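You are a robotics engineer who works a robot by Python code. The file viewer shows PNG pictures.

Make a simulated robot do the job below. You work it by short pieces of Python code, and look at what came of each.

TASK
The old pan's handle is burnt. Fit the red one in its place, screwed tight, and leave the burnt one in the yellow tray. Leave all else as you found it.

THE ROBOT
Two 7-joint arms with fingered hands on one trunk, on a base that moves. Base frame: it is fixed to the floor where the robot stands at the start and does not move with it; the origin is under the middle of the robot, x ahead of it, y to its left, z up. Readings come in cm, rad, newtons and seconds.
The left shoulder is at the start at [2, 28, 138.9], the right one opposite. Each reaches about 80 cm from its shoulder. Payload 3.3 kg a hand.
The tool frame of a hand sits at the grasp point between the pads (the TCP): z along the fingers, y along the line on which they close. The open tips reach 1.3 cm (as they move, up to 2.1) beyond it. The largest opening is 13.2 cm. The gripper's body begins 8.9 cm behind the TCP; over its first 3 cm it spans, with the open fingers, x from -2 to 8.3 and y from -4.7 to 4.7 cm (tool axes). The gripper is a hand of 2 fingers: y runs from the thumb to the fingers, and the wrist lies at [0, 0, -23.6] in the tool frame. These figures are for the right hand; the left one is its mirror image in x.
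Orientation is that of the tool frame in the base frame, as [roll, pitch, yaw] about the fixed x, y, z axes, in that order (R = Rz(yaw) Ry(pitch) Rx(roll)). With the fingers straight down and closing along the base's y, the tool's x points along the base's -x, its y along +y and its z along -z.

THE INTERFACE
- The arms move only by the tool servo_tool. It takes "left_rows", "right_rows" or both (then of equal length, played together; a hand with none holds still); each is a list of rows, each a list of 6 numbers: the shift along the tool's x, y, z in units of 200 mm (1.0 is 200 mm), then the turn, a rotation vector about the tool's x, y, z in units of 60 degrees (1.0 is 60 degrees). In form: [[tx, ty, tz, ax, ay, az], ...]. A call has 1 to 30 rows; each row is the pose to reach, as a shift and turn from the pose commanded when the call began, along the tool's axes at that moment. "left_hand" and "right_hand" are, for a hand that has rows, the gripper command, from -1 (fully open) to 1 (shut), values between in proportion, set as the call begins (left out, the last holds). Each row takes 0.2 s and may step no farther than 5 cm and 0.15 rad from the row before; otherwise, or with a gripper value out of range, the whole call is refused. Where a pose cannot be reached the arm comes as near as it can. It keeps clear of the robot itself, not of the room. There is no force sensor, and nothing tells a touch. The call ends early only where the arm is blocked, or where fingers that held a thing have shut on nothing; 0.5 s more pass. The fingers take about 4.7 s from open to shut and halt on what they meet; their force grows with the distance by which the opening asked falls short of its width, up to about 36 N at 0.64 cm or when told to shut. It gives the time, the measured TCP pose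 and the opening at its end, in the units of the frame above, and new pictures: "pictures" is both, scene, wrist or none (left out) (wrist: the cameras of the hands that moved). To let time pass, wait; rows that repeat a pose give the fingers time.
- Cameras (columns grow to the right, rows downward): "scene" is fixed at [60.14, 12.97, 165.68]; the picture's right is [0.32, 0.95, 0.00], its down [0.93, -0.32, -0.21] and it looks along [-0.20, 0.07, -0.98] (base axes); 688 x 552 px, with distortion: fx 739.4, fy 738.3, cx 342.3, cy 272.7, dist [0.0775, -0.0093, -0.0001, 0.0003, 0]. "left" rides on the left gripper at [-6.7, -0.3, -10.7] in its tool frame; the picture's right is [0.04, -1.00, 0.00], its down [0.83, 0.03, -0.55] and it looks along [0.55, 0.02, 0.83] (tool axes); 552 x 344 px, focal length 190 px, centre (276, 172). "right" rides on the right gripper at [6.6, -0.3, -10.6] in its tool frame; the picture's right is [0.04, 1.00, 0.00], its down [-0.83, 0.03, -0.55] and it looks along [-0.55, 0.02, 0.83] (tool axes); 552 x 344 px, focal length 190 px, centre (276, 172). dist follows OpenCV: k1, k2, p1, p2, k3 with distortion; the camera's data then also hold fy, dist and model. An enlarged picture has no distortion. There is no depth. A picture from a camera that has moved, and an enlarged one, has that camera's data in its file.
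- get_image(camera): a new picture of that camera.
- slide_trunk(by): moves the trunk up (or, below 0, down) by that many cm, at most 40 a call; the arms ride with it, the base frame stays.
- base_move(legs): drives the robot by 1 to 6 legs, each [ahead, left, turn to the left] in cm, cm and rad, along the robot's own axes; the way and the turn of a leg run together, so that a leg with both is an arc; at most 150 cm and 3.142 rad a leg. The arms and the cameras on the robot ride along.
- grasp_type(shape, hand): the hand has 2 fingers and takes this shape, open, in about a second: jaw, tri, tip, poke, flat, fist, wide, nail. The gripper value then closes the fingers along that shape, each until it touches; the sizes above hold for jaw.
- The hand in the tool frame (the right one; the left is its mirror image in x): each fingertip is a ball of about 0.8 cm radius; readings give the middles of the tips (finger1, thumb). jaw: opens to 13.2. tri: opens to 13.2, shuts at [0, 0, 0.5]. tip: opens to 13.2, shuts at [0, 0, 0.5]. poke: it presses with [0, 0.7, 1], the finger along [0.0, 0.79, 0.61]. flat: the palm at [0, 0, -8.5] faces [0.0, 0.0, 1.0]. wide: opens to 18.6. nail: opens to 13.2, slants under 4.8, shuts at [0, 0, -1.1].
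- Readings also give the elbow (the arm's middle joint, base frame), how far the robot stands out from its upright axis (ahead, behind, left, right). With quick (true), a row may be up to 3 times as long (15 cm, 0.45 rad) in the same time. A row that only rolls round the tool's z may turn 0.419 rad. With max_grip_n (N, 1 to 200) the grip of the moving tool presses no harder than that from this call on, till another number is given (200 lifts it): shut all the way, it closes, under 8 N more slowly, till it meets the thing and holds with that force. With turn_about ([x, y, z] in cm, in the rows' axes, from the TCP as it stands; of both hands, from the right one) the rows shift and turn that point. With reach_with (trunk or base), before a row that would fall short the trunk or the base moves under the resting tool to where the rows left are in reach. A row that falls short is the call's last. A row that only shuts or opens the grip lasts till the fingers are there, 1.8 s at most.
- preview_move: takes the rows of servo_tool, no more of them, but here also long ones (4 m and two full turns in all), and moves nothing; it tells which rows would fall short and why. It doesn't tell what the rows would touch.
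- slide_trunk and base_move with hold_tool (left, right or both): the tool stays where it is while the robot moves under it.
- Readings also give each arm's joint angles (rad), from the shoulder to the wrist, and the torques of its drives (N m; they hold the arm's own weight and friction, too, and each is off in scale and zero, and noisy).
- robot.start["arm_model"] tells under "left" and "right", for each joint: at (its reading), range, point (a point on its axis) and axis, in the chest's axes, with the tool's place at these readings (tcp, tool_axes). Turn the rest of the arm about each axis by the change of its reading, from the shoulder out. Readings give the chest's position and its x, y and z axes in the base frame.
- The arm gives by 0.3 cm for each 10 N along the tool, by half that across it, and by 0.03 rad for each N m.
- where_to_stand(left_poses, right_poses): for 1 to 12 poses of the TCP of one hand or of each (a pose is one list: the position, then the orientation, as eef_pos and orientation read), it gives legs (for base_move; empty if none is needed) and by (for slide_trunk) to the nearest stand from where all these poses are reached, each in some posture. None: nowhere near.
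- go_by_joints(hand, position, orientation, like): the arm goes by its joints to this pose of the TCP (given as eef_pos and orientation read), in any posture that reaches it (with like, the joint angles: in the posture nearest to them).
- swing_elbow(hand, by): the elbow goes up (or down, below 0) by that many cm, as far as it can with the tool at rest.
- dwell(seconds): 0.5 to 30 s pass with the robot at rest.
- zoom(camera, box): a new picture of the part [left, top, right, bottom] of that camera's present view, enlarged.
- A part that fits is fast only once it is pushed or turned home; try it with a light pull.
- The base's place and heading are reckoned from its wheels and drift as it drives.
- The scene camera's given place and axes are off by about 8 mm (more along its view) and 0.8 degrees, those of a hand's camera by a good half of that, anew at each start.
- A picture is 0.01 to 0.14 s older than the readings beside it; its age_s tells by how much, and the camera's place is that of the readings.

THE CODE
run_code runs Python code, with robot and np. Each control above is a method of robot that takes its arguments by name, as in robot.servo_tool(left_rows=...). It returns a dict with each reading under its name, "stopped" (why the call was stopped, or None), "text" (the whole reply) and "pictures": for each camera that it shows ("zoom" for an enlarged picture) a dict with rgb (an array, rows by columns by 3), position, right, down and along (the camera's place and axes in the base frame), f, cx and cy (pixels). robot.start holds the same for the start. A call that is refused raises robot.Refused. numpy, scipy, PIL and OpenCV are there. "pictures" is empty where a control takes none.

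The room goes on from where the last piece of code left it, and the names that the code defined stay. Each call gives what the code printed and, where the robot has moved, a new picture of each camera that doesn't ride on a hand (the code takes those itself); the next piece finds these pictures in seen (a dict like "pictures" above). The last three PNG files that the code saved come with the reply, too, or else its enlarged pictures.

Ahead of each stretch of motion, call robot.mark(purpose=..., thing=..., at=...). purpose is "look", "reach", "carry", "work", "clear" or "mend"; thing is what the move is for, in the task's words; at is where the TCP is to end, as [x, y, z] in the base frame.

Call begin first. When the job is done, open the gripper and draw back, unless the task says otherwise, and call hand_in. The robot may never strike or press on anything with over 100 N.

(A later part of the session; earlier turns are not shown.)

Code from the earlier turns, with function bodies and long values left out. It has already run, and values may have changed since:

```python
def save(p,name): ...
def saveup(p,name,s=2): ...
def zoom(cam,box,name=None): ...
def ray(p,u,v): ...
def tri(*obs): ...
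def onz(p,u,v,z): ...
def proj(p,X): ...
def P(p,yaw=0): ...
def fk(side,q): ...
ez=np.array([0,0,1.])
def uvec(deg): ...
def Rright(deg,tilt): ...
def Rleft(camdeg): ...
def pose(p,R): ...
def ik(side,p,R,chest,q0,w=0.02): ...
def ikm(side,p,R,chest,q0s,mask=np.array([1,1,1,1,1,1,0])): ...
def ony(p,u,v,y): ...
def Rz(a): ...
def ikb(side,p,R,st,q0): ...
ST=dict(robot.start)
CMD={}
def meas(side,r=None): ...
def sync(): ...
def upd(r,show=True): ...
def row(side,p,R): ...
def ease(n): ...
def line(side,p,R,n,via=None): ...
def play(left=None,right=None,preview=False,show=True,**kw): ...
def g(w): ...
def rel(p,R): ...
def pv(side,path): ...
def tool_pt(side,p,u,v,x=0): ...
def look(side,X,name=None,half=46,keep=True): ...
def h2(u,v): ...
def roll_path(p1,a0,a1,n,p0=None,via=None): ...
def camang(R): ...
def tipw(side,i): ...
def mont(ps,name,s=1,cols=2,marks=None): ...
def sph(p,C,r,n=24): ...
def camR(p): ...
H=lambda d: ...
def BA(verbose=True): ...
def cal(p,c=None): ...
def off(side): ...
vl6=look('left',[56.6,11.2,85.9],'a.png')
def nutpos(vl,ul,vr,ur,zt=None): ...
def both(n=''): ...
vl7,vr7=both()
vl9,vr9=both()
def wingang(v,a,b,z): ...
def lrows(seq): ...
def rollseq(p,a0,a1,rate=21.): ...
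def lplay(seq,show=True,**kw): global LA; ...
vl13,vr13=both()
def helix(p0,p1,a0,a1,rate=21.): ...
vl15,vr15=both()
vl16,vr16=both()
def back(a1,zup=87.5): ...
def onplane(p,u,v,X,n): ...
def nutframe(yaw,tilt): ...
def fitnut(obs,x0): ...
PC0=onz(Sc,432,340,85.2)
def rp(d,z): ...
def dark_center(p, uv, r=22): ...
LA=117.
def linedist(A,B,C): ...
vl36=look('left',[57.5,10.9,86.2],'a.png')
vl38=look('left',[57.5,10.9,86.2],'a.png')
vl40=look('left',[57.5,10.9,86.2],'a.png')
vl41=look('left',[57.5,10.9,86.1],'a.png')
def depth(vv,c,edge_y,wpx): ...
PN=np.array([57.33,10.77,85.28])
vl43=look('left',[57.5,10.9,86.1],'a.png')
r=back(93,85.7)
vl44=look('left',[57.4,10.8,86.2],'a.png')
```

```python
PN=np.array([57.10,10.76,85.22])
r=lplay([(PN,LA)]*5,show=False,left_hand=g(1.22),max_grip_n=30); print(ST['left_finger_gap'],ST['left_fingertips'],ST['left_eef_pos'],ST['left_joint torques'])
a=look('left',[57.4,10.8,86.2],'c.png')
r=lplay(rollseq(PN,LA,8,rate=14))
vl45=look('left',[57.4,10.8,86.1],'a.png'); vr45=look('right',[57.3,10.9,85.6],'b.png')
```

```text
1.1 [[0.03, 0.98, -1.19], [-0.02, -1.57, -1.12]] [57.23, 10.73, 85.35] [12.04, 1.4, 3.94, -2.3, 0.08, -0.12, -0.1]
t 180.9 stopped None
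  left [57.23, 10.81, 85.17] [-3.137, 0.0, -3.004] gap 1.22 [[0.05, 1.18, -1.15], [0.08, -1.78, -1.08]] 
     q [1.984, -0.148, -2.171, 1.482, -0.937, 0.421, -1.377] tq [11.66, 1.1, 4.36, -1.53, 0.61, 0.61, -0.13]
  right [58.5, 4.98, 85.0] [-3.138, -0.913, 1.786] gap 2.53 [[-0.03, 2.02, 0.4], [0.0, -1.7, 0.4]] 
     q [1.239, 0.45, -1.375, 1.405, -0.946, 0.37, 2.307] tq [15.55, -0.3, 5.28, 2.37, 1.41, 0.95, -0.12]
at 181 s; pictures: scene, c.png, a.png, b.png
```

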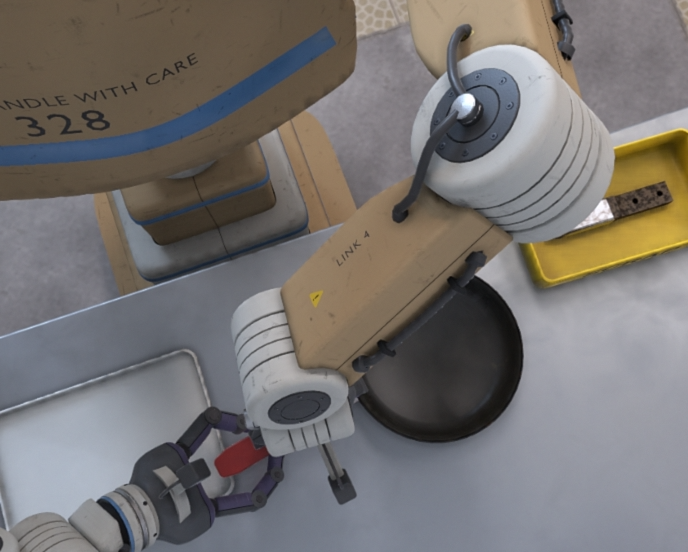

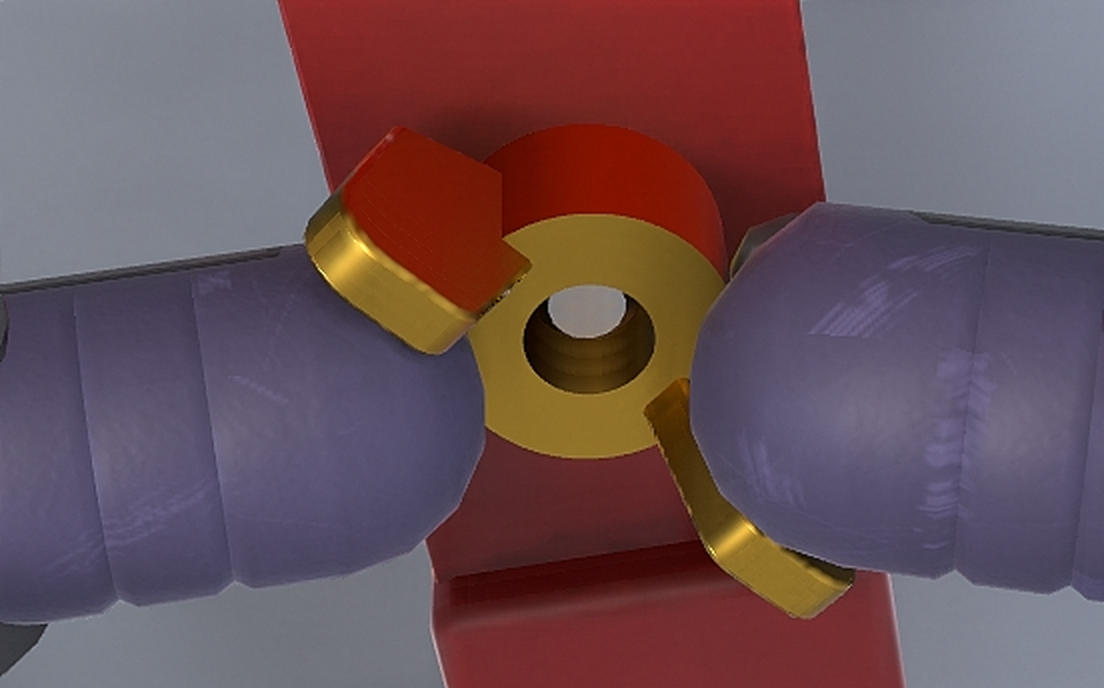

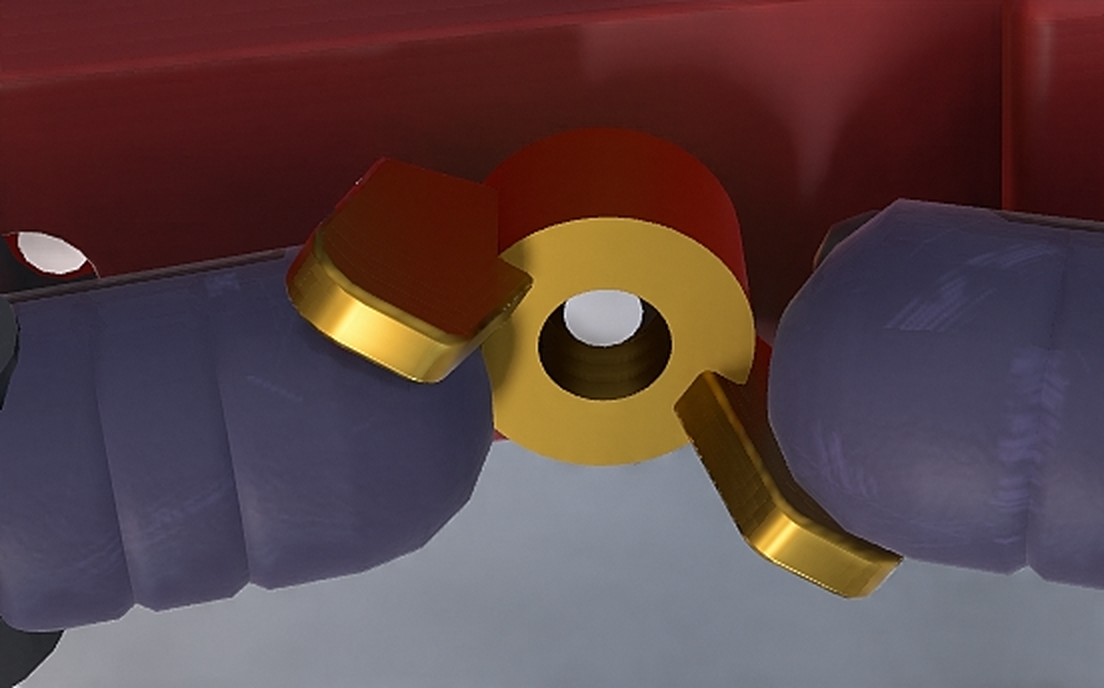

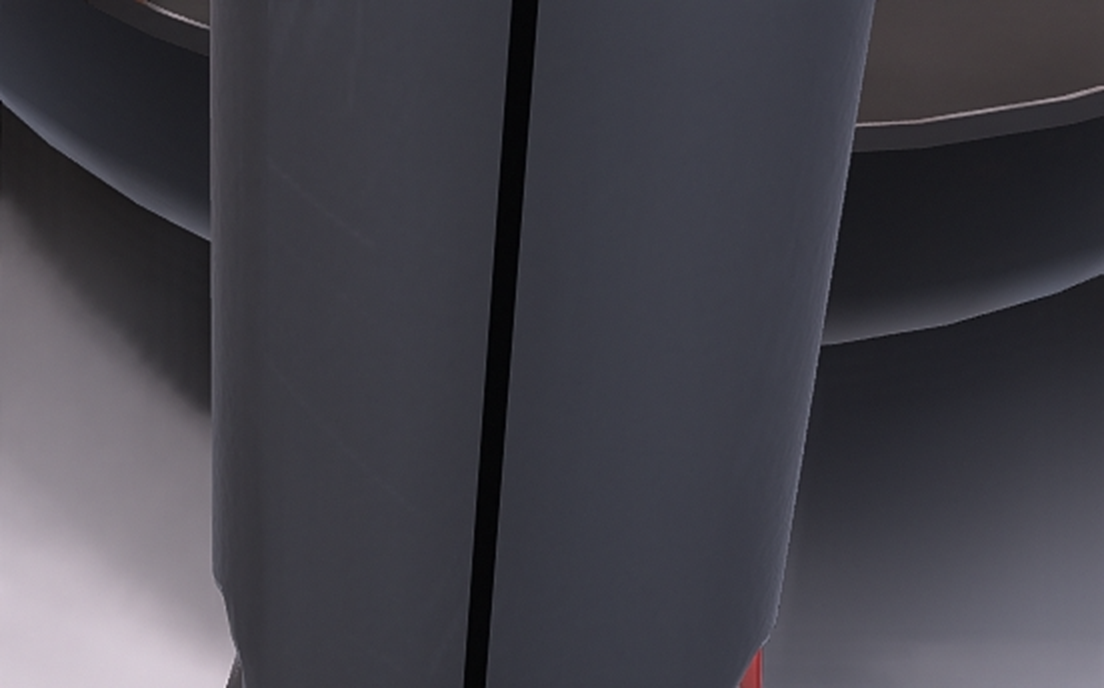

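```python
print(depth(vl45,(605,345),346,134))
def wa(vv,a_,b_):
    z=vv['tcp'][0][2]+0.45; v=cal(vv); C=onz(v,*h2(*b_),z+0.4); A=onz(v,*h2(*a_),z); d=A-C; return np.degrees(np.arctan2(d[1],d[0]))%180,np.linalg.norm(d[:2])
print(wa(vl44,(371,149),(574,339)),wa(vl45,(383,157),(605,345)))
PN=PN+np.array([0.05,-0.05,0])
r=lplay([(PN,a_) for a_ in (3,-3,-9,-14)])
vl46=look('left',[57.4,10.8,86.1],'a.png'); vr46=look('right',[57.3,10.9,85.6],'b.png')
```

```text
0.287
(np.float64(139.8707952140998), np.float64(1.3057799676070885)) (np.float64(57.648269711559315), np.float64(1.352313204379179))
t 182.1 stopped None
  left [57.26, 10.83, 85.17] [3.141, 0.004, 2.896] gap 1.28 [[0.05, 1.18, -1.15], [0.08, -1.78, -1.08]] 
     q [1.997, -0.155, -2.183, 1.487, -0.922, 0.429, -1.747] tq [10.87, 1.27, 4.28, -2.07, 0.49, 0.44, -0.11]
  right [58.51, 4.99, 85.01] [-3.138, -0.913, 1.786] gap 2.53 [[-0.03, 2.02, 0.4], [0.01, -1.74, 0.4]] 
     q [1.243, 0.452, -1.374, 1.407, -0.948, 0.37, 2.311] tq [15.85, -1.0, 5.31, 2.44, 1.38, 0.8, -0.14]
at 182 s; pictures: scene, a.png, b.png
```

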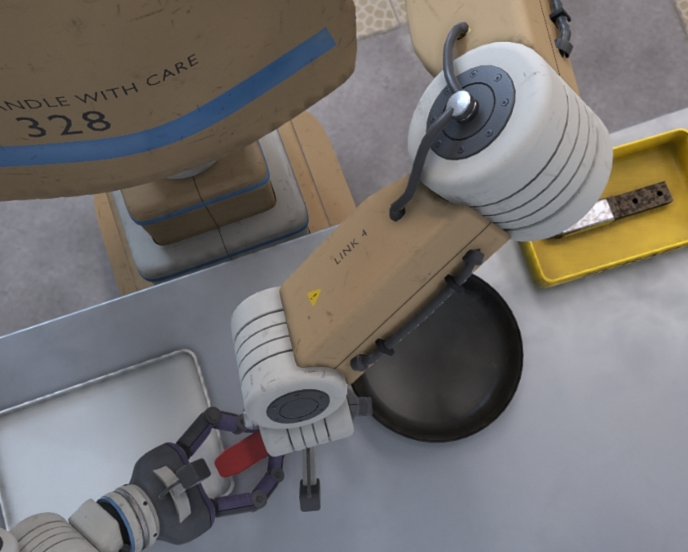

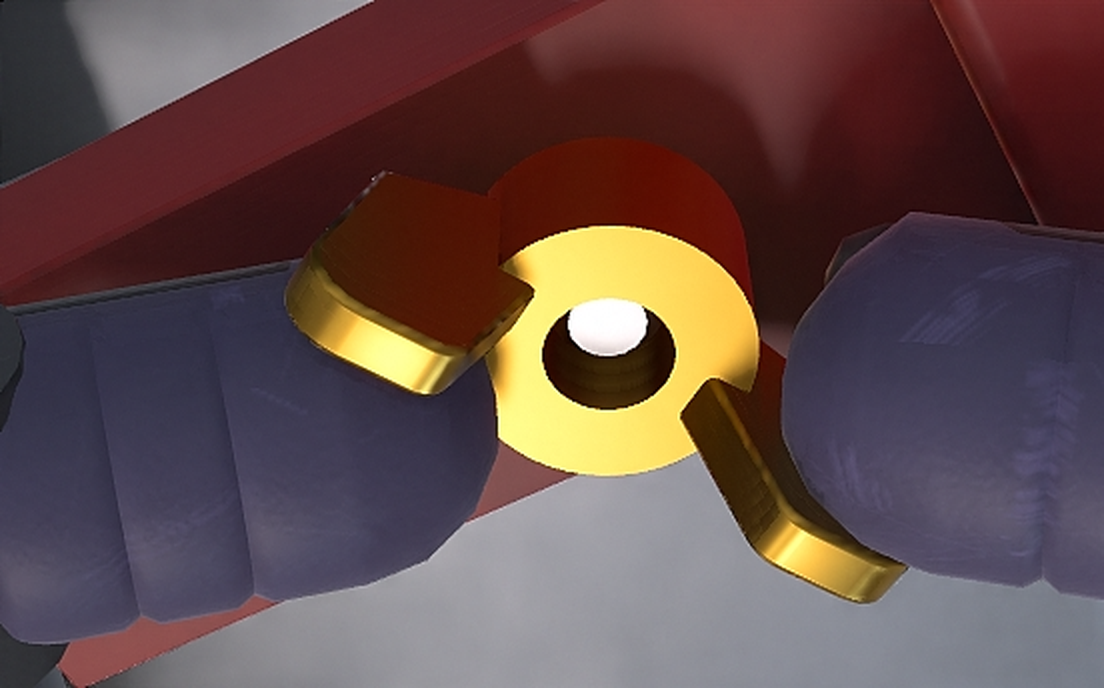

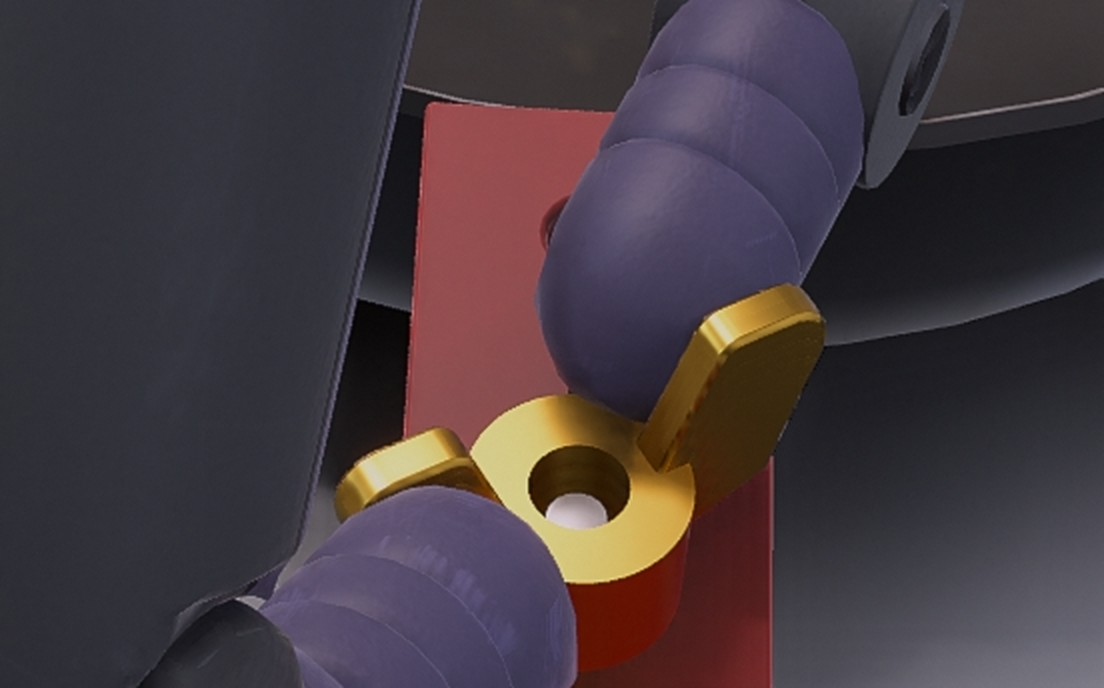

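```python
print(wa(vl46,(384,171),(609,353)),depth(vl46,(609,353),356,134))
r=lplay([(PN,a_) for a_ in (-19,-26,-33,-39)])
vl47=look('left',[57.4,10.8,86.1],'a.png'); vr47=look('right',[57.3,10.9,85.6],'b.png')
```

```text
(np.float64(37.33748867056569), np.float64(1.3695945153122944)) 0.272
t 183.3 stopped None
  left [57.28, 10.79, 85.15] [3.139, 0.0, 2.465] gap 1.27 [[0.05, 1.18, -1.15], [0.08, -1.78, -1.08]] 
     q [1.995, -0.161, -2.192, 1.482, -0.915, 0.431, -2.176] tq [11.45, 1.8, 5.0, -1.63, 0.72, 0.48, -0.25]
  right [58.36, 5.0, 84.88] [-3.135, -0.913, 1.785] gap 2.53 [[-0.03, 2.02, 0.4], [0.01, -1.74, 0.4]] 
     q [1.241, 0.45, -1.375, 1.403, -0.948, 0.372, 2.307] tq [16.11, -1.22, 5.53, 1.76, 1.65, 0.87, -0.12]
at 183 s; pictures: scene, a.png, b.png
```

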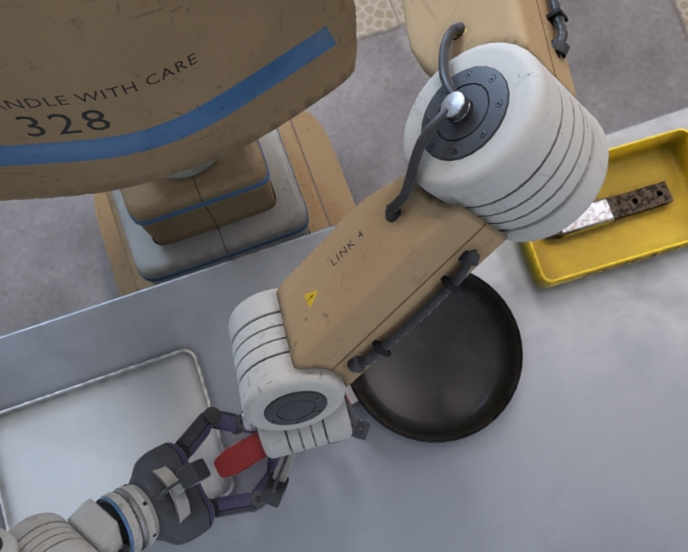

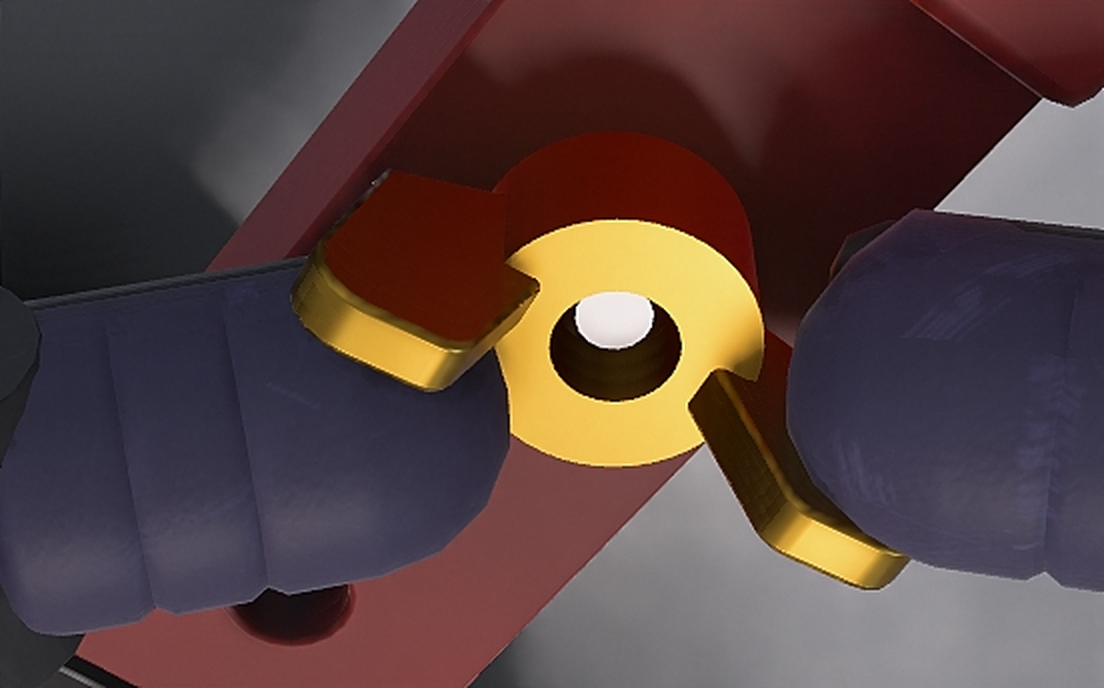

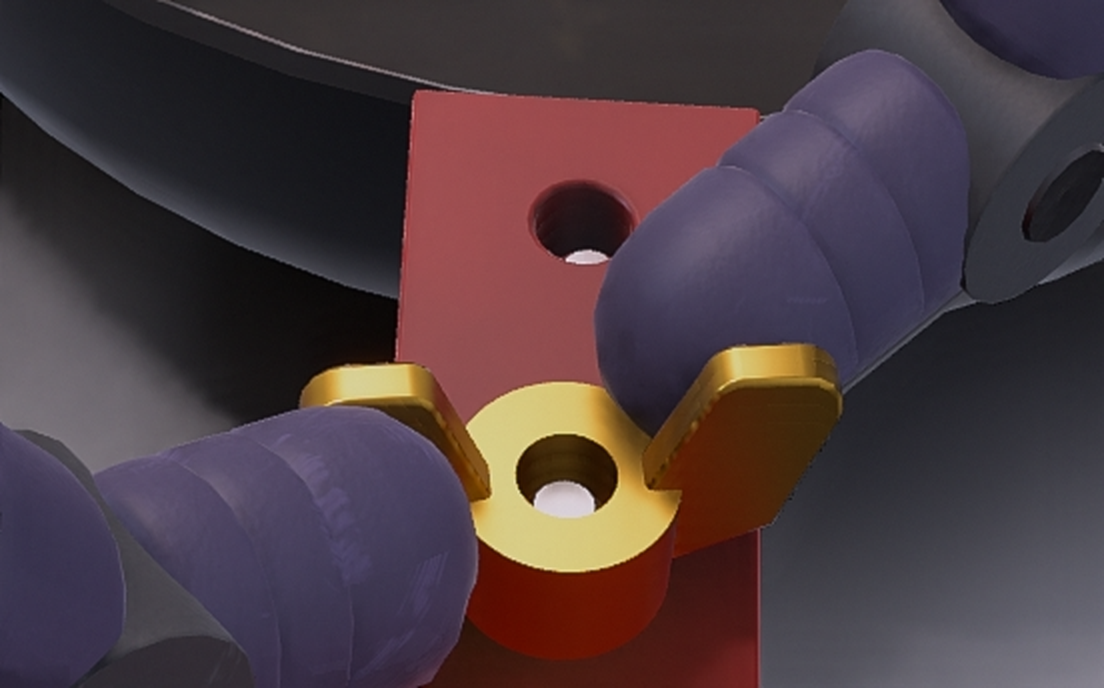

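```python
print(wa(vl47,(389,169),(616,346)),depth(vl47,(616,346),349,132))
r=lplay([(PN,a_) for a_ in (-43,-48,-53,-57)])
vl48=look('left',[57.4,10.8,86.1],'a.png'); vr48=look('right',[57.3,10.9,85.6],'b.png')
```

```text
(np.float64(13.778036285691508), np.float64(1.3761227194185712)) 0.272
t 184.3 stopped None
  left [57.26, 10.79, 85.17] [-3.141, -0.005, 2.158] gap 1.28 [[-0.06, 1.24, -1.08], [0.08, -1.78, -1.08]] 
     q [1.998, -0.164, -2.192, 1.473, -0.918, 0.443, -2.489] tq [11.0, 0.92, 4.65, -1.58, 0.8, 0.82, -0.32]
  right [58.33, 5.0, 84.88] [-3.135, -0.913, 1.785] gap 2.53 [[-0.03, 2.02, 0.4], [0.01, -1.74, 0.4]] 
     q [1.243, 0.452, -1.374, 1.407, -0.949, 0.37, 2.311] tq [16.22, -0.93, 5.93, 2.19, 1.77, 0.57, -0.13]
at 184 s; pictures: scene, a.png, b.png
```

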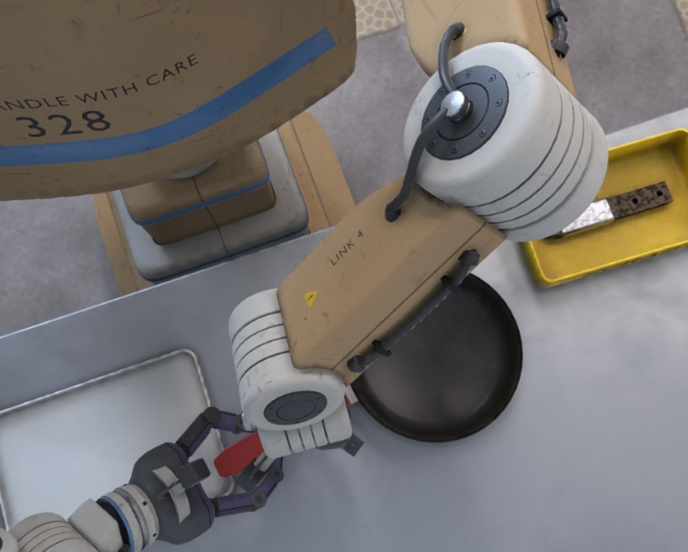

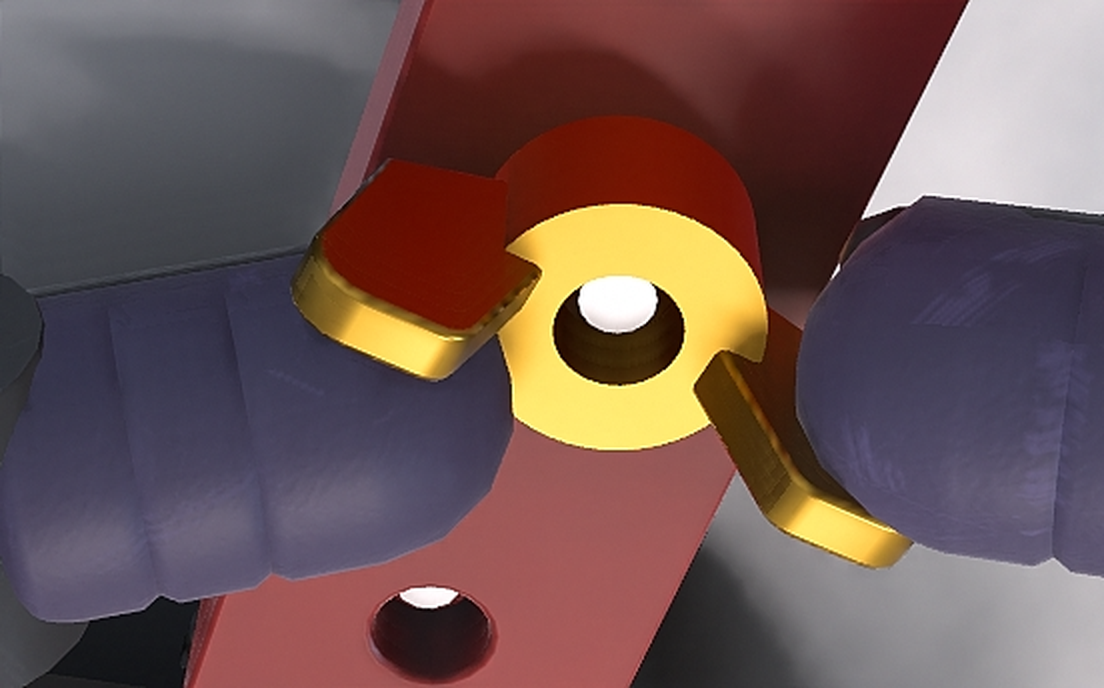

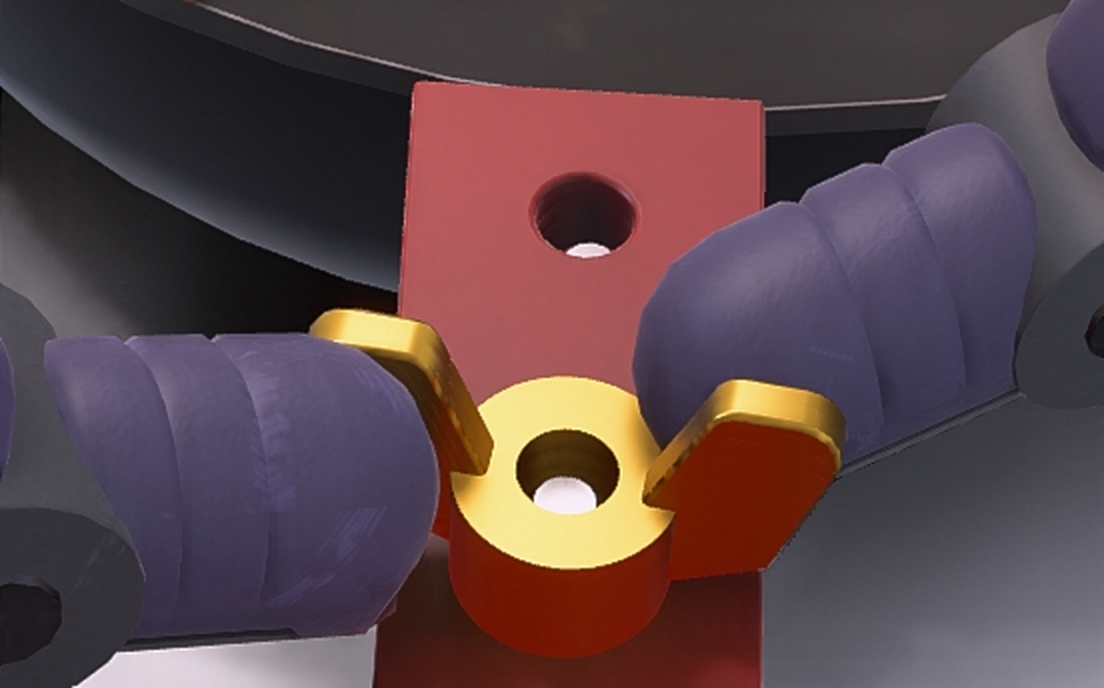

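```python
print(wa(vl48,(388,158),(619,330)),depth(vl48,(619,330),333,132))
PN=PN+np.array([0.08,0.0,0])
r=lplay([(PN,a_) for a_ in (-61,-66,-72,-78,-82)])
vl49=look('left',[57.4,10.8,86.1],'a.png'); vr49=look('right',[57.3,10.9,85.6],'b.png')
```

```text
(np.float64(177.40782042103476), np.float64(1.3845379160920495)) 0.268
t 185.6 stopped None
  left [57.43, 10.88, 85.26] [-3.141, -0.005, 1.728] gap 1.31 [[-0.06, 1.24, -1.08], [0.08, -1.78, -1.08]] 
     q [2.042, -0.194, -2.271, 1.487, -0.815, 0.482, -2.868] tq [10.68, 0.66, 4.51, -1.89, 1.47, 0.67, -0.58]
  right [58.32, 4.98, 84.87] [-3.134, -0.913, 1.783] gap 2.57 [[-0.03, 2.02, 0.4], [0.01, -1.74, 0.4]] 
     q [1.241, 0.452, -1.374, 1.408, -0.949, 0.37, 2.313] tq [16.3, -2.18, 5.74, 1.9, 1.97, 0.59, -0.19]
at 186 s; pictures: scene, a.png, b.png
```

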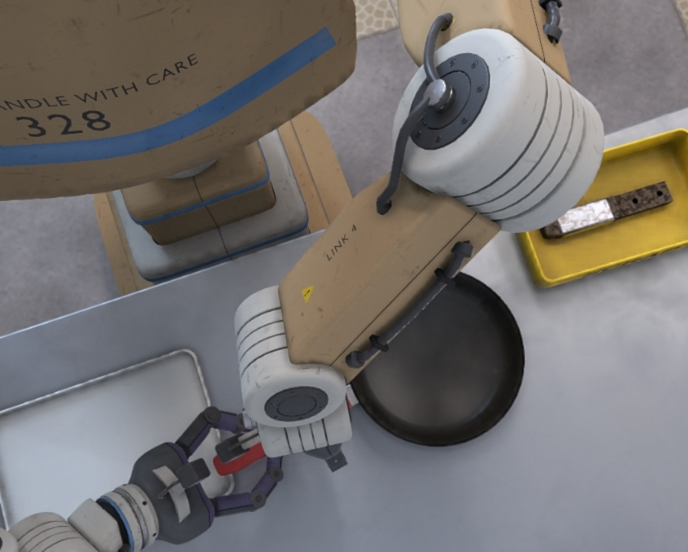

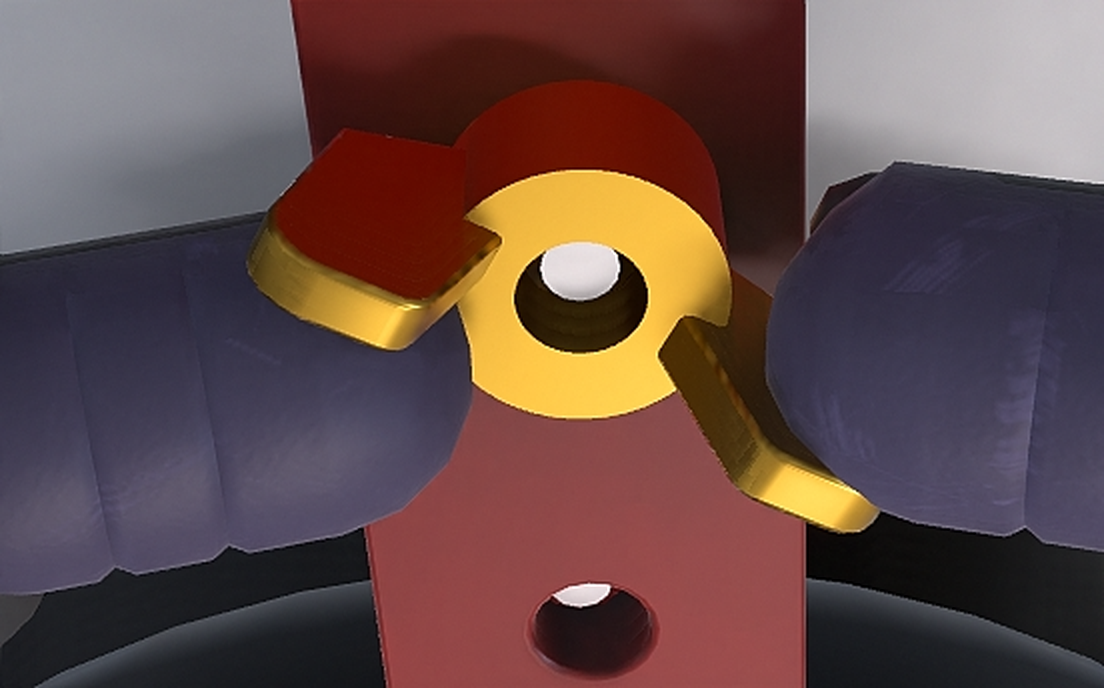

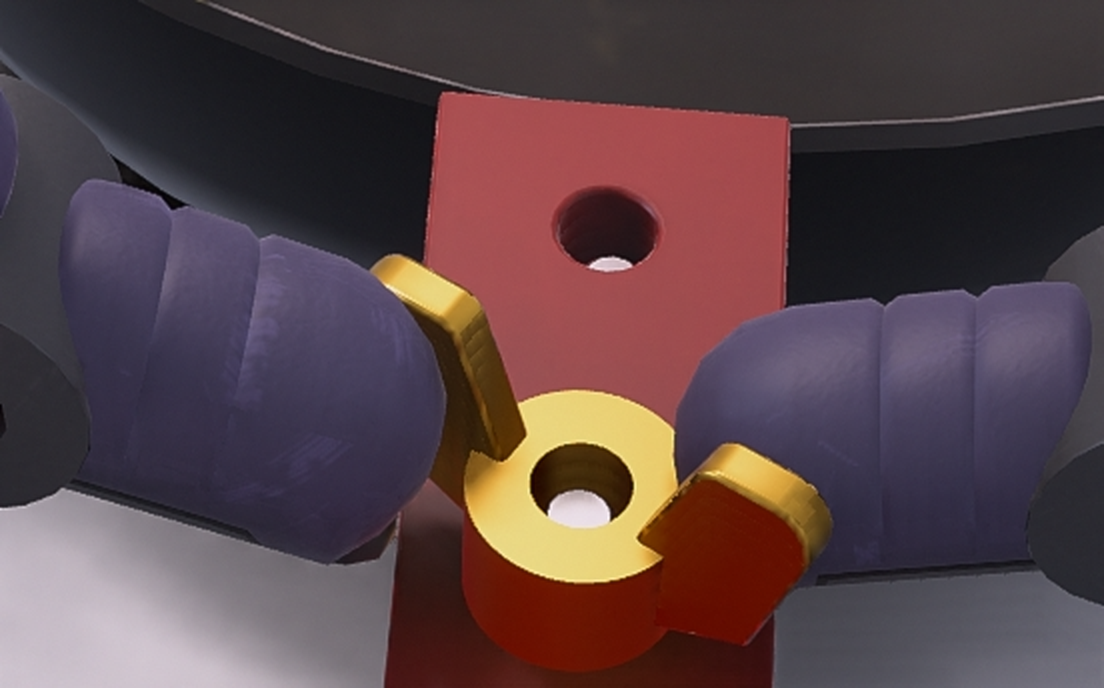

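```python
print(wa(vl49,(343,128),(581,297)),depth(vl49,(581,297),300,134))
p=CMD['left'][0]; tgt=np.array([50,28,97.]); n=16
path=line('left',tgt,CMD['left'][1],n,via=[p+7*ez,p+np.array([0,3,12])])
seq=[(p,LA+2),(p,LA+3),(p,LA+3)]+[(x[0],LA+3+60*float(np.clip((s-0.25)/0.7,0,1))) for x,s in zip(path,ease(n))]
print(robot.preview_move(left_rows=lrows(seq))['text'].split('\n')[0])
robot.mark(purpose='clear',thing='wing nut',at=[50,28,97])
r=lplay(seq,left_hand=g(5.5))
vr50=look('right',[57.3,10.9,85.6],'b.png'); vl50=look('left',[57.3,10,85],'a.png'); S50=zoom('scene',[262,368,377,460],'c.png')
```

```text
(np.float64(154.36148038193528), np.float64(1.3625068714045458)) 0.27
every row is in reach
t 190.3 stopped None
  left [50.06, 28.36, 96.78] [-3.14, 0.004, 2.812] gap 5.43 [[-0.03, 3.57, -0.61], [-0.03, -3.61, -0.75]] 
     q [2.372, 0.518, -2.075, 2.18, -1.119, 0.476, -1.894] tq [8.87, -1.32, 4.33, -2.84, 0.07, -0.07, 0.03]
  right [58.49, 5.18, 85.08] [-3.137, -0.911, 1.786] gap 2.57 [[-0.03, 2.02, 0.4], [0.01, -1.74, 0.4]] 
     q [1.243, 0.449, -1.374, 1.401, -0.948, 0.372, 2.309] tq [15.52, -0.96, 5.04, 2.67, 0.9, 1.29, -0.13]
at 190 s; pictures: scene, b.png, a.png, c.png
```

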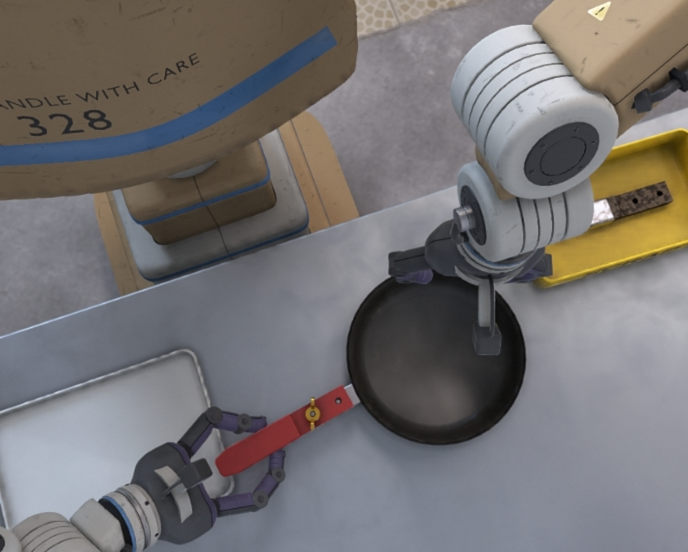

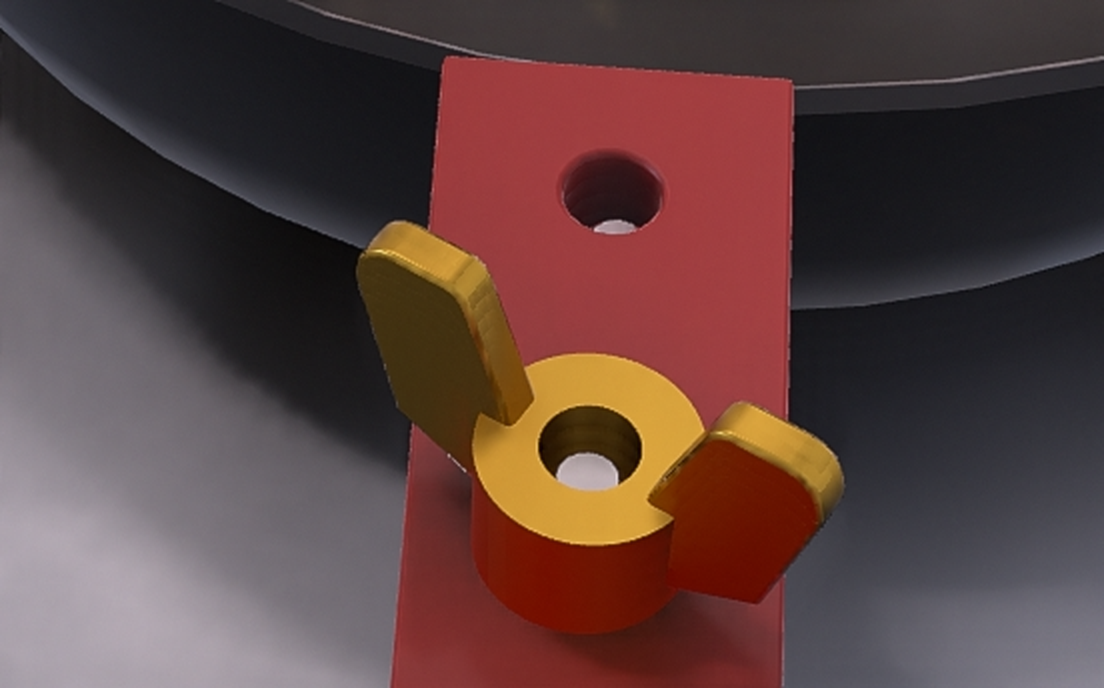

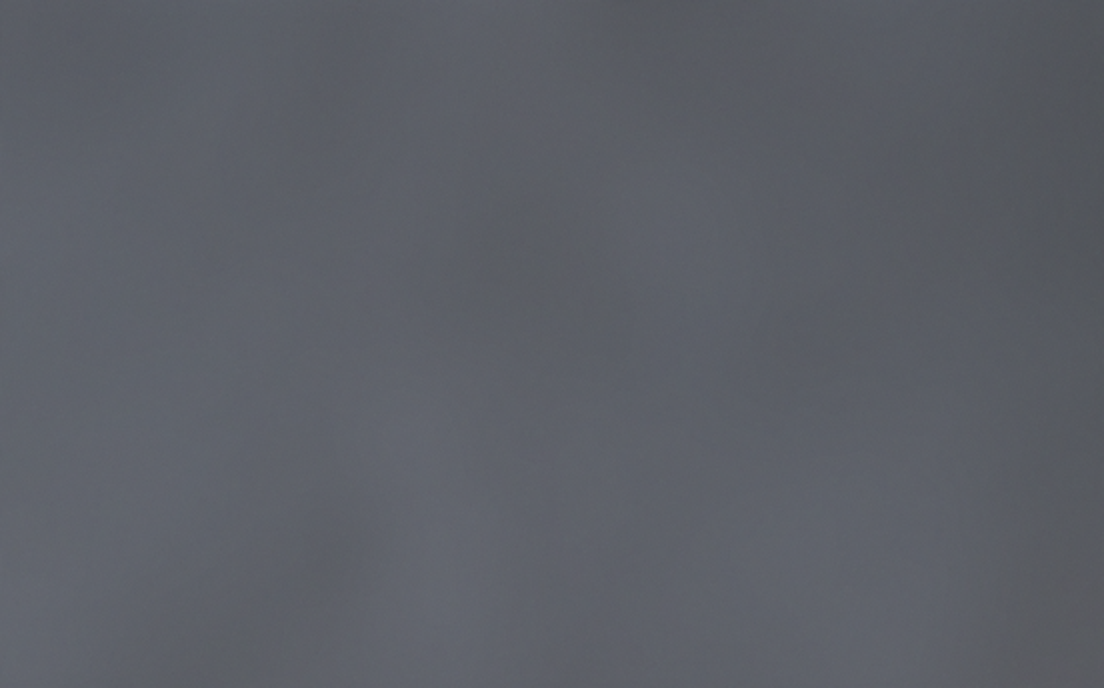

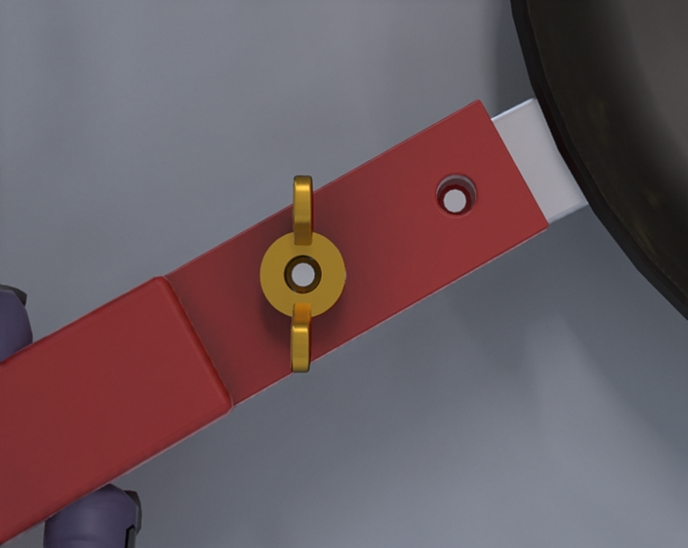

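```python
p=CMD['right'][0]; tgt=np.array([55,-13,97.])
Rp=[CMD['right']]*4+line('right',tgt,Rright(92,45),13,via=[p+np.array([0.2,-1.5,8])])
play(None,Rp,preview=True)
robot.mark(purpose='clear',thing='red handle',at=[55,-13,97])
r=play(None,Rp,right_hand=g(7))
vr51=look('right',[57.3,9,85],'b.png'); S51=zoom('scene',[205,350,385,494],'c.png'); a=zoom('scene',[490,120,688,300],'a.png')
Sc=cal(robot.get_image(camera='scene')['pictures']['scene'],'scene'); print('pan centre',onz(Sc,436.5,354.5,85.2),'was',PC0)
```

```text
every row is in reach
right fingertips at the last pose, as now bent (base frame): [[57.0, -12.6, 96.6], [53.2, -12.7, 96.6]]
t 195.8 stopped None
  left [50.09, 28.12, 96.75] [-3.14, 0.004, 2.812] gap 5.43 [[-0.03, 3.57, -0.61], [-0.03, -3.61, -0.75]] 
     q [2.368, 0.517, -2.075, 2.176, -1.119, 0.476, -1.895] tq [9.66, -0.92, 4.04, -2.57, 0.02, 0.05, -0.04]
  right [54.92, -12.79, 96.85] [3.14, -0.785, 1.605] gap 6.89 [[-0.02, 4.36, 0.54], [0.0, -4.31, 0.41]] 
     q [1.407, 1.058, -1.127, 1.967, -1.194, 0.475, 2.618] tq [11.24, 1.78, 4.51, 0.95, 0.63, 0.47, -0.13]
pan centre [55.511 25.365 85.2  ] was [53.888 25.432 85.2  ]
at 196 s; pictures: scene, b.png, c.png, a.png
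```

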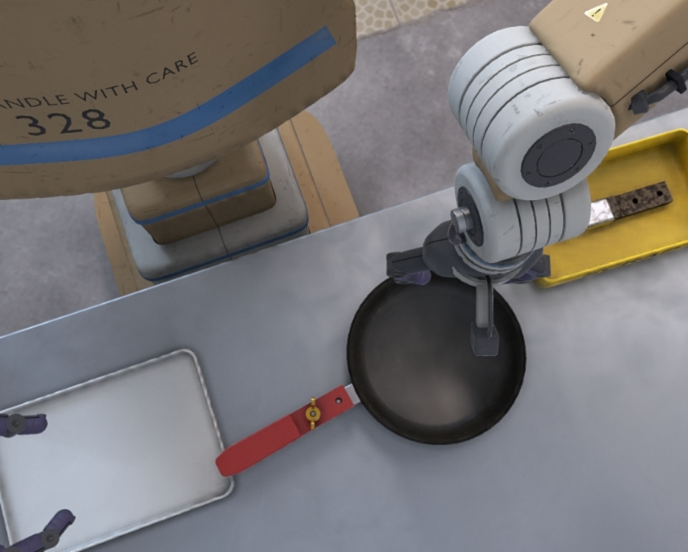

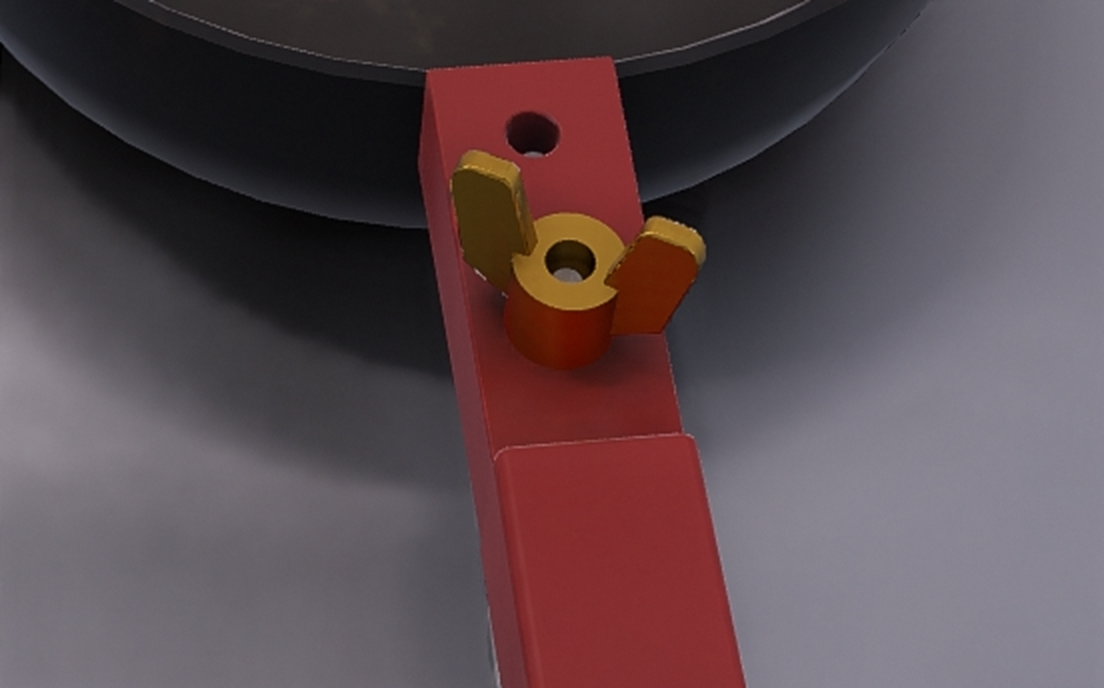

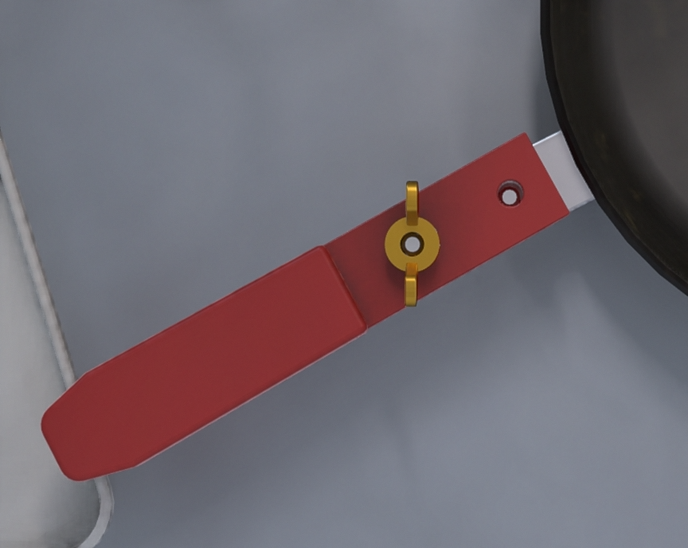

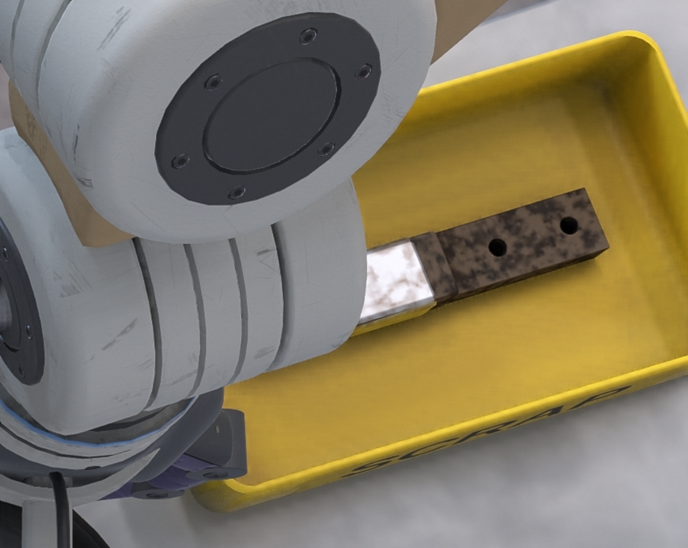

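Request:
hand_in()

```text
Handed in.
```

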